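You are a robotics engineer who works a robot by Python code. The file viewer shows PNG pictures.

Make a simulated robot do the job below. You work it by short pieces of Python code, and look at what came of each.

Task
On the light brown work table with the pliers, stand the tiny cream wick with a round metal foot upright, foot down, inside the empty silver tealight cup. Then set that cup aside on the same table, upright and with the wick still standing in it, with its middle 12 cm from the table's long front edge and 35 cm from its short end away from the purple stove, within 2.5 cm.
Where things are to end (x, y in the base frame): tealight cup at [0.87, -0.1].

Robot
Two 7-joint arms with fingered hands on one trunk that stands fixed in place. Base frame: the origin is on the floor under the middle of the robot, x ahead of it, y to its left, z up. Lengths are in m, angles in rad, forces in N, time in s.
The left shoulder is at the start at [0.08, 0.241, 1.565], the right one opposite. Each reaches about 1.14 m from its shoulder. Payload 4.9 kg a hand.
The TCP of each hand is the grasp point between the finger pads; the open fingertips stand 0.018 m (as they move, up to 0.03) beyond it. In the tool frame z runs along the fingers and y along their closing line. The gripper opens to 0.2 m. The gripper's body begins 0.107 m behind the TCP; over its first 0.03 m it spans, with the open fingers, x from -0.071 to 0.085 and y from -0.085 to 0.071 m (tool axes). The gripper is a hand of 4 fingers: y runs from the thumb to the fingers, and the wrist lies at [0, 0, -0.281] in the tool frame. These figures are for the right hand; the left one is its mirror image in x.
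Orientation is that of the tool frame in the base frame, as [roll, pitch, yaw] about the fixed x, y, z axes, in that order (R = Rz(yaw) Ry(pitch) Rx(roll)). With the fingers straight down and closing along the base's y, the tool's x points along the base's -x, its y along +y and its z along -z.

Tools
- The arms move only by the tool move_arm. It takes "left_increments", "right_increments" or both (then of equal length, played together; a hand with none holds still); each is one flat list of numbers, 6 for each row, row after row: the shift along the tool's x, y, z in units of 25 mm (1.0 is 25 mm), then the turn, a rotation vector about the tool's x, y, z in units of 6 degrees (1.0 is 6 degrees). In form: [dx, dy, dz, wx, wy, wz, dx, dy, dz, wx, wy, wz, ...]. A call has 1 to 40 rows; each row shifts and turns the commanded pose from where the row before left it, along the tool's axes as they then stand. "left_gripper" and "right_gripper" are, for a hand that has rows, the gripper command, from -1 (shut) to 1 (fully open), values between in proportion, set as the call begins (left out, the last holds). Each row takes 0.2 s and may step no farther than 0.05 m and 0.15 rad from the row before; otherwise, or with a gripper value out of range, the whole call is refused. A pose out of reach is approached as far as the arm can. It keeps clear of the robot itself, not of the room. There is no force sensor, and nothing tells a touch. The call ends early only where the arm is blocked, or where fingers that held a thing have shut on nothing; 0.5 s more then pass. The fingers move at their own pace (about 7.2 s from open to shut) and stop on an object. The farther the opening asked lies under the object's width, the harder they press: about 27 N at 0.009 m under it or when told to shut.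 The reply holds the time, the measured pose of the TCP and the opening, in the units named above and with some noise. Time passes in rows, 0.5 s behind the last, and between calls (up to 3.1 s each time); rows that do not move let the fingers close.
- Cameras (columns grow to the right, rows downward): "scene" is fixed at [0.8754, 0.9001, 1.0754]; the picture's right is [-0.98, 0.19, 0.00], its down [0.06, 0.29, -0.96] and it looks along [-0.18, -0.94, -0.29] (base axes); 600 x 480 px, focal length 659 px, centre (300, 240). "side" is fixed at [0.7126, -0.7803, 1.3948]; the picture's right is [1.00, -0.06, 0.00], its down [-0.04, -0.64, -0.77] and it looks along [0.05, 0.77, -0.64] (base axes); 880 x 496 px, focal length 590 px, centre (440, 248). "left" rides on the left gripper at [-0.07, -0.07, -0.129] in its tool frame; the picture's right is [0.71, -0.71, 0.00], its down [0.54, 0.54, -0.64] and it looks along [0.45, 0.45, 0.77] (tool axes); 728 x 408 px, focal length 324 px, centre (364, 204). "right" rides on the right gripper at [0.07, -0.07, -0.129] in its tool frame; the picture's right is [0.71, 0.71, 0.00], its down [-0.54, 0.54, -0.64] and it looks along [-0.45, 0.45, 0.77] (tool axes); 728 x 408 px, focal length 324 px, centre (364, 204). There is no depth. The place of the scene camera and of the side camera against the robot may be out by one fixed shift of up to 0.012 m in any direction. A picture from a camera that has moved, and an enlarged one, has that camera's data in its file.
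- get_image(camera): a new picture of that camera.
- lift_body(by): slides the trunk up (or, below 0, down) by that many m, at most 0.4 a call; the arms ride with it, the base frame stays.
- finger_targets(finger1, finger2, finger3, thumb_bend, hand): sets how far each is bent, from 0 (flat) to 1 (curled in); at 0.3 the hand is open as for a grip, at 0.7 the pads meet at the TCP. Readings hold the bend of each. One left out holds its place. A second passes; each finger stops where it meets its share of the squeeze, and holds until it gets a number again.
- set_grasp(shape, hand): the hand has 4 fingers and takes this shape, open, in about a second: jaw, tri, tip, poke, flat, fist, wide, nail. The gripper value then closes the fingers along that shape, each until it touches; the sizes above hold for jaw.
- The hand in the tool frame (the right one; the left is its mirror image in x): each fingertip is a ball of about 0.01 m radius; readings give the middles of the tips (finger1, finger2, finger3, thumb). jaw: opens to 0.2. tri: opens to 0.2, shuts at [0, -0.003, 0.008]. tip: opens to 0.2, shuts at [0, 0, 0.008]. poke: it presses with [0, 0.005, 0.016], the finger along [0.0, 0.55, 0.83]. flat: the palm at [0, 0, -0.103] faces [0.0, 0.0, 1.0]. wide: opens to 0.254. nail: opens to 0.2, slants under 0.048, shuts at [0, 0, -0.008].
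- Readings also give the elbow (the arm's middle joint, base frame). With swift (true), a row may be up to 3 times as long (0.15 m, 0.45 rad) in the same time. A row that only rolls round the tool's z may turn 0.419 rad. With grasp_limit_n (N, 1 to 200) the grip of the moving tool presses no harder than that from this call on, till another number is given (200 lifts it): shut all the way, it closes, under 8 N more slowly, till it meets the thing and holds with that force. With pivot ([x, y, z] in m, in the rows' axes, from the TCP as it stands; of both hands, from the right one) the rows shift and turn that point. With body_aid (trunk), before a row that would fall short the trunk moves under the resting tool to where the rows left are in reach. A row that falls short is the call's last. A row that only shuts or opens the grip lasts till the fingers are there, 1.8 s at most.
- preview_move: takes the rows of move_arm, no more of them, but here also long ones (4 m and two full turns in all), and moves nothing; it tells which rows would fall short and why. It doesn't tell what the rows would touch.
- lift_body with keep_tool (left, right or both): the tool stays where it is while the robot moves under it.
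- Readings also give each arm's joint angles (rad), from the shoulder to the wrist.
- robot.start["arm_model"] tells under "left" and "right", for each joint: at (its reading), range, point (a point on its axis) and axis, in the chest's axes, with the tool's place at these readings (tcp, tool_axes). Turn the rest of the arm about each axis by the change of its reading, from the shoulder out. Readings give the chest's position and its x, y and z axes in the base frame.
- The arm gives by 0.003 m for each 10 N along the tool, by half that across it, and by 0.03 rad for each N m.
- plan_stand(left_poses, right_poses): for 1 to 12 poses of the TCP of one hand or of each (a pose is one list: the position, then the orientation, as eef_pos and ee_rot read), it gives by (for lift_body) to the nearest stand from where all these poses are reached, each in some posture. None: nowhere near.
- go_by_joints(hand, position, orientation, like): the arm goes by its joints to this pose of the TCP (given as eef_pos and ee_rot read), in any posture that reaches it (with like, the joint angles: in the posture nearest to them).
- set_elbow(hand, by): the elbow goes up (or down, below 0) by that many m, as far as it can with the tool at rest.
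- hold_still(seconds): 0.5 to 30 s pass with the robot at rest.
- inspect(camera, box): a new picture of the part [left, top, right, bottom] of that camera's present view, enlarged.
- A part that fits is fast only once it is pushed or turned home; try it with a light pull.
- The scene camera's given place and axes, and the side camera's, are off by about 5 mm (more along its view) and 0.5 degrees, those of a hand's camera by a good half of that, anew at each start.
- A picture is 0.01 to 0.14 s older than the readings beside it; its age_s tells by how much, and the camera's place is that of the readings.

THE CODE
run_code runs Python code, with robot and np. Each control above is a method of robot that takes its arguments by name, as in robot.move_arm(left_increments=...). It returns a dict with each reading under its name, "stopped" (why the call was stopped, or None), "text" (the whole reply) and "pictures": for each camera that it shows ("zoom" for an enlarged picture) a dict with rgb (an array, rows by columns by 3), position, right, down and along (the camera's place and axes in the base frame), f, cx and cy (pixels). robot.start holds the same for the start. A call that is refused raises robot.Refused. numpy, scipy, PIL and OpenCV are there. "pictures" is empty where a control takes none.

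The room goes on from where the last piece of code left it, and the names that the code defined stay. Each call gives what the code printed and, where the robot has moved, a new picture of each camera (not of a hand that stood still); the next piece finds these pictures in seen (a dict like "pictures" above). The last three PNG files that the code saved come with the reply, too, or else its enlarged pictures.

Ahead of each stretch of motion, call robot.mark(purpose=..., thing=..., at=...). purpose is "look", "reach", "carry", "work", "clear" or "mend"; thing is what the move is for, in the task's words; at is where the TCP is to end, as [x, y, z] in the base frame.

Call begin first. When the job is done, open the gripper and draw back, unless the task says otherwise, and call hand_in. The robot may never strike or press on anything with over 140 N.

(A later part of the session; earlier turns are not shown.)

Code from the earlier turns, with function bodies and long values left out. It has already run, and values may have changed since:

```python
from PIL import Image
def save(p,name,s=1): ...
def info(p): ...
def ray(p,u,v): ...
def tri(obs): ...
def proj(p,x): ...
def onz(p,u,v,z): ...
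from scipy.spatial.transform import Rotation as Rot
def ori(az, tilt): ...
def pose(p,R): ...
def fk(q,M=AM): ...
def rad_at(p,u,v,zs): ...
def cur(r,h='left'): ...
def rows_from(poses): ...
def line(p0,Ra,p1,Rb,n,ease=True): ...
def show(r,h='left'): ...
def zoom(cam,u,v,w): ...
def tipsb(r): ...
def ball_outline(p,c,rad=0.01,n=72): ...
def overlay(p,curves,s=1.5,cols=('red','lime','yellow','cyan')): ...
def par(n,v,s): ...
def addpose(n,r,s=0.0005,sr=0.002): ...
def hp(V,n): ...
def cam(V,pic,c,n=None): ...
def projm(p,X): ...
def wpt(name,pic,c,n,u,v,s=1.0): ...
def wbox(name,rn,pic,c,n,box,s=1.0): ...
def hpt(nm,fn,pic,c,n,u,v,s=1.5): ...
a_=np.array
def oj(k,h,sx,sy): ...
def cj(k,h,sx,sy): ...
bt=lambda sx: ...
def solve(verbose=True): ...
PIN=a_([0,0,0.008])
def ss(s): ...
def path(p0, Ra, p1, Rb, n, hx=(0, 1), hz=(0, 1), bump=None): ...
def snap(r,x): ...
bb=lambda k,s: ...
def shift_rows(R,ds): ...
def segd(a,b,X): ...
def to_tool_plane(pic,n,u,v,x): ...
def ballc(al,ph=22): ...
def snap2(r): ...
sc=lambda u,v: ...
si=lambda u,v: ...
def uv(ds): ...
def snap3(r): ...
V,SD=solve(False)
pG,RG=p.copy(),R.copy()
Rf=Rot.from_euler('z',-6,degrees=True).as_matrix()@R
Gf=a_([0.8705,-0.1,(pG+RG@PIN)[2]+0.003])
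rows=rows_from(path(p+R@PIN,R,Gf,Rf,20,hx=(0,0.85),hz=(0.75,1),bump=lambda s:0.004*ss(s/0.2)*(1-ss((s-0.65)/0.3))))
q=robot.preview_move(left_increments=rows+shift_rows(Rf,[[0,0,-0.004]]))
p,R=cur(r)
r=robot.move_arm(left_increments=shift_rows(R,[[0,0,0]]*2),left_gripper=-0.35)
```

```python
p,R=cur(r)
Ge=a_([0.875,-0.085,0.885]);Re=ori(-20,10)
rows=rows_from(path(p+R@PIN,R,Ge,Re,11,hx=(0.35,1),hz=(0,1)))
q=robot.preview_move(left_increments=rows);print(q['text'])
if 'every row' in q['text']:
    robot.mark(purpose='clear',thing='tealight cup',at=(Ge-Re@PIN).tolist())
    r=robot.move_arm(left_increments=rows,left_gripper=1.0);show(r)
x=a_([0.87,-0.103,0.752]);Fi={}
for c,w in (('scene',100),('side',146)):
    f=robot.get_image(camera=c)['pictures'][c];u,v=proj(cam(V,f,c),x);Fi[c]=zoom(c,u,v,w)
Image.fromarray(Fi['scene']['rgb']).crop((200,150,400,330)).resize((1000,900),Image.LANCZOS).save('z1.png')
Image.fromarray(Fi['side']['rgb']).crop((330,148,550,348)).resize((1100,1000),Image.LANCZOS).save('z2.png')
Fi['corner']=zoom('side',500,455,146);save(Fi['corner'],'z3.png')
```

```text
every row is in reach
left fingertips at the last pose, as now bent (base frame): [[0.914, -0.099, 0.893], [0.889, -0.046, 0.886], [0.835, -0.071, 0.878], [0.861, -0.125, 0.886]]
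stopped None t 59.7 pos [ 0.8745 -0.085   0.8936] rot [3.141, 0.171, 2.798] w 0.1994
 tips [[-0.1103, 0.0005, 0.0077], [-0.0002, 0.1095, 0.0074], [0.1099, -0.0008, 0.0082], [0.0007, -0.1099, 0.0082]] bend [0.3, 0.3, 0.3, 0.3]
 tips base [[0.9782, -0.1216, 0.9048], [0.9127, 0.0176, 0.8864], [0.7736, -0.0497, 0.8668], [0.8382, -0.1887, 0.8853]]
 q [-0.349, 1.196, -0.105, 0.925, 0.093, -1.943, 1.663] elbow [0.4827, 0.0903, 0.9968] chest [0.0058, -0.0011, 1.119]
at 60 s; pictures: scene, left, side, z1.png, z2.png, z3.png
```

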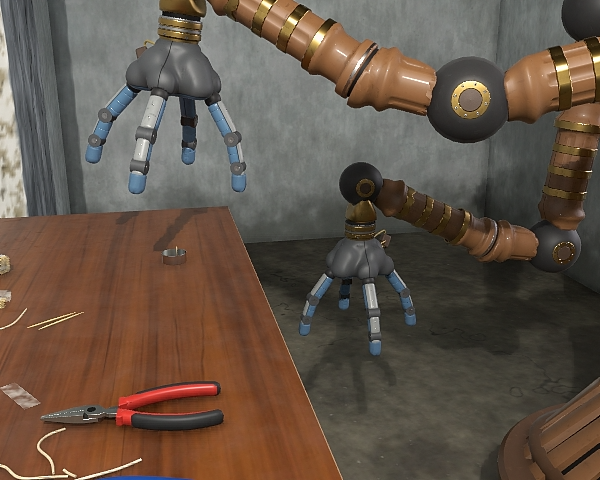

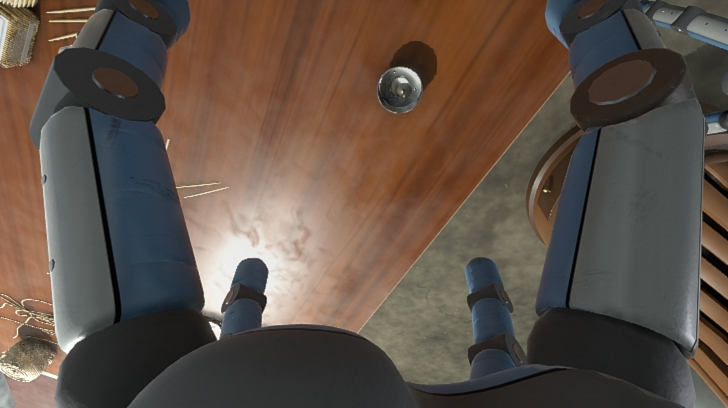

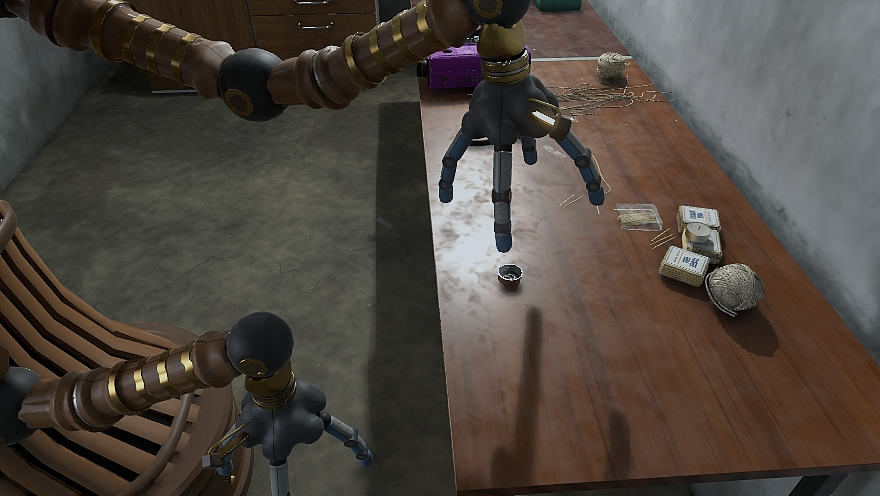

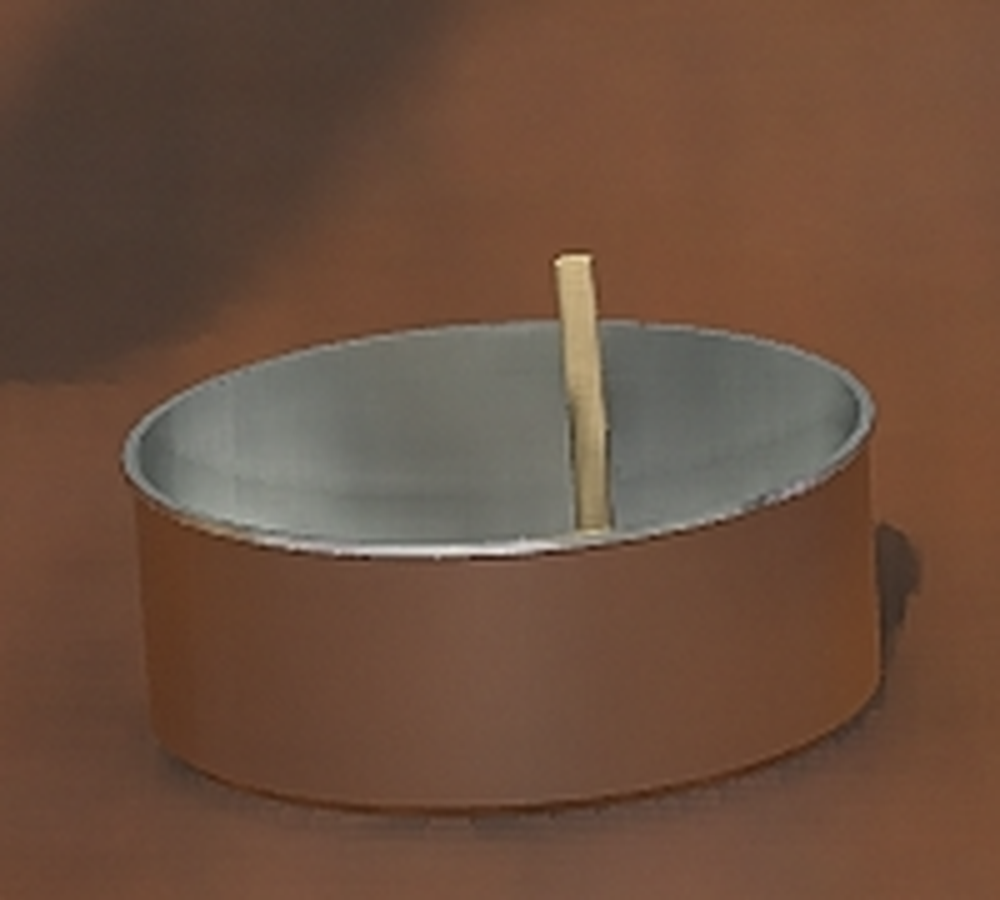

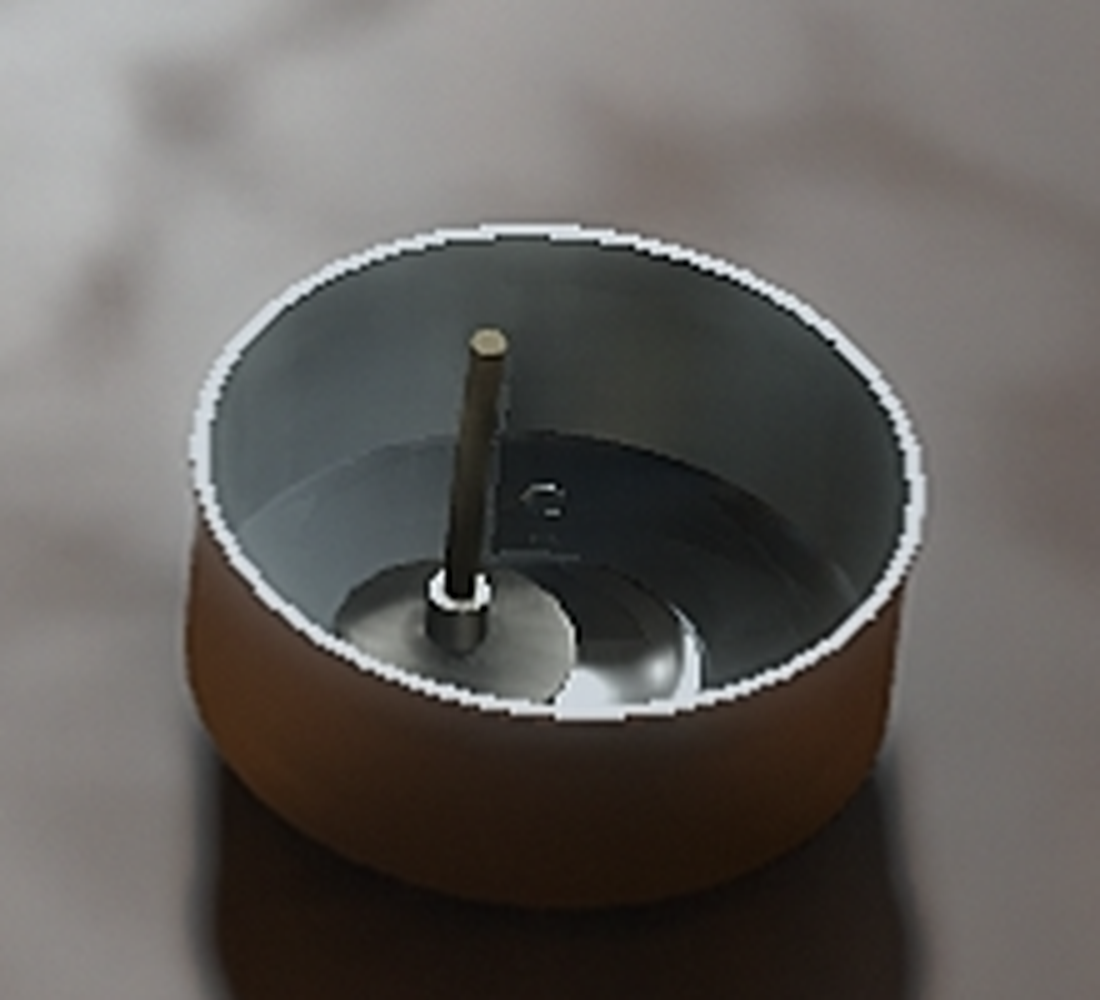

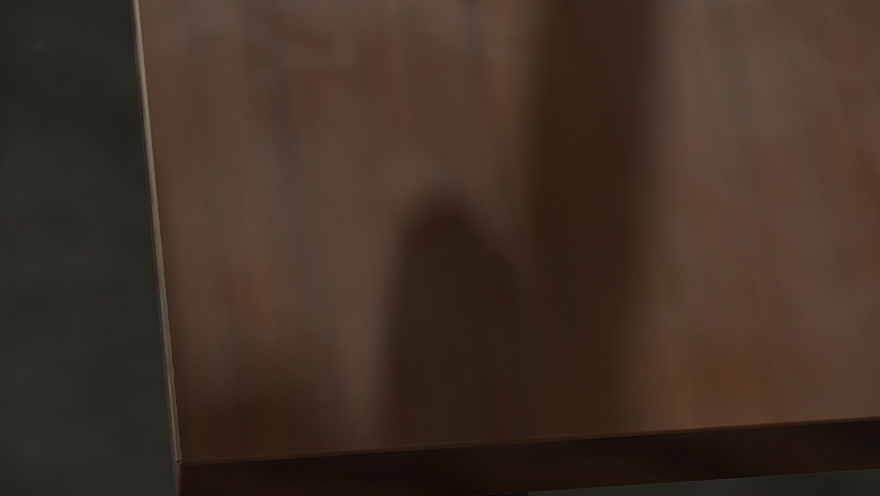

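```python
c2=cam(V,Fi['scene'],'scene');c3=cam(V,Fi['side'],'side')
cf,e=tri([(c2,499/5+200,439/5+150),(c3,558/5+330,472/5+148)]);wt,_=tri([(c2,574/5+200,259/5+150),(c3,488/5+330,343/5+148)])
co=onz(cam(V,Fi['corner'],'side'),177,463,0.739)
print('cup',cf,e,'wick top',wt,'collar',onz(c3,459/5+330,589/5+148,wt[2]-0.0178).round(4),'corner',co.round(4),'from edges',(cf-co)[:2].round(4))
```

```text
cup [ 0.8702 -0.1022  0.7537] [0.0, 0.0] wick top [ 0.8658 -0.1022  0.7631] collar [ 0.8656 -0.1019  0.7453] corner [ 0.7537 -0.4491  0.739 ] from edges [0.1165 0.3469]
at 60 s; pictures: none, as the robot has not moved
```

Request:
hand_in()

```text
Handed in.
```

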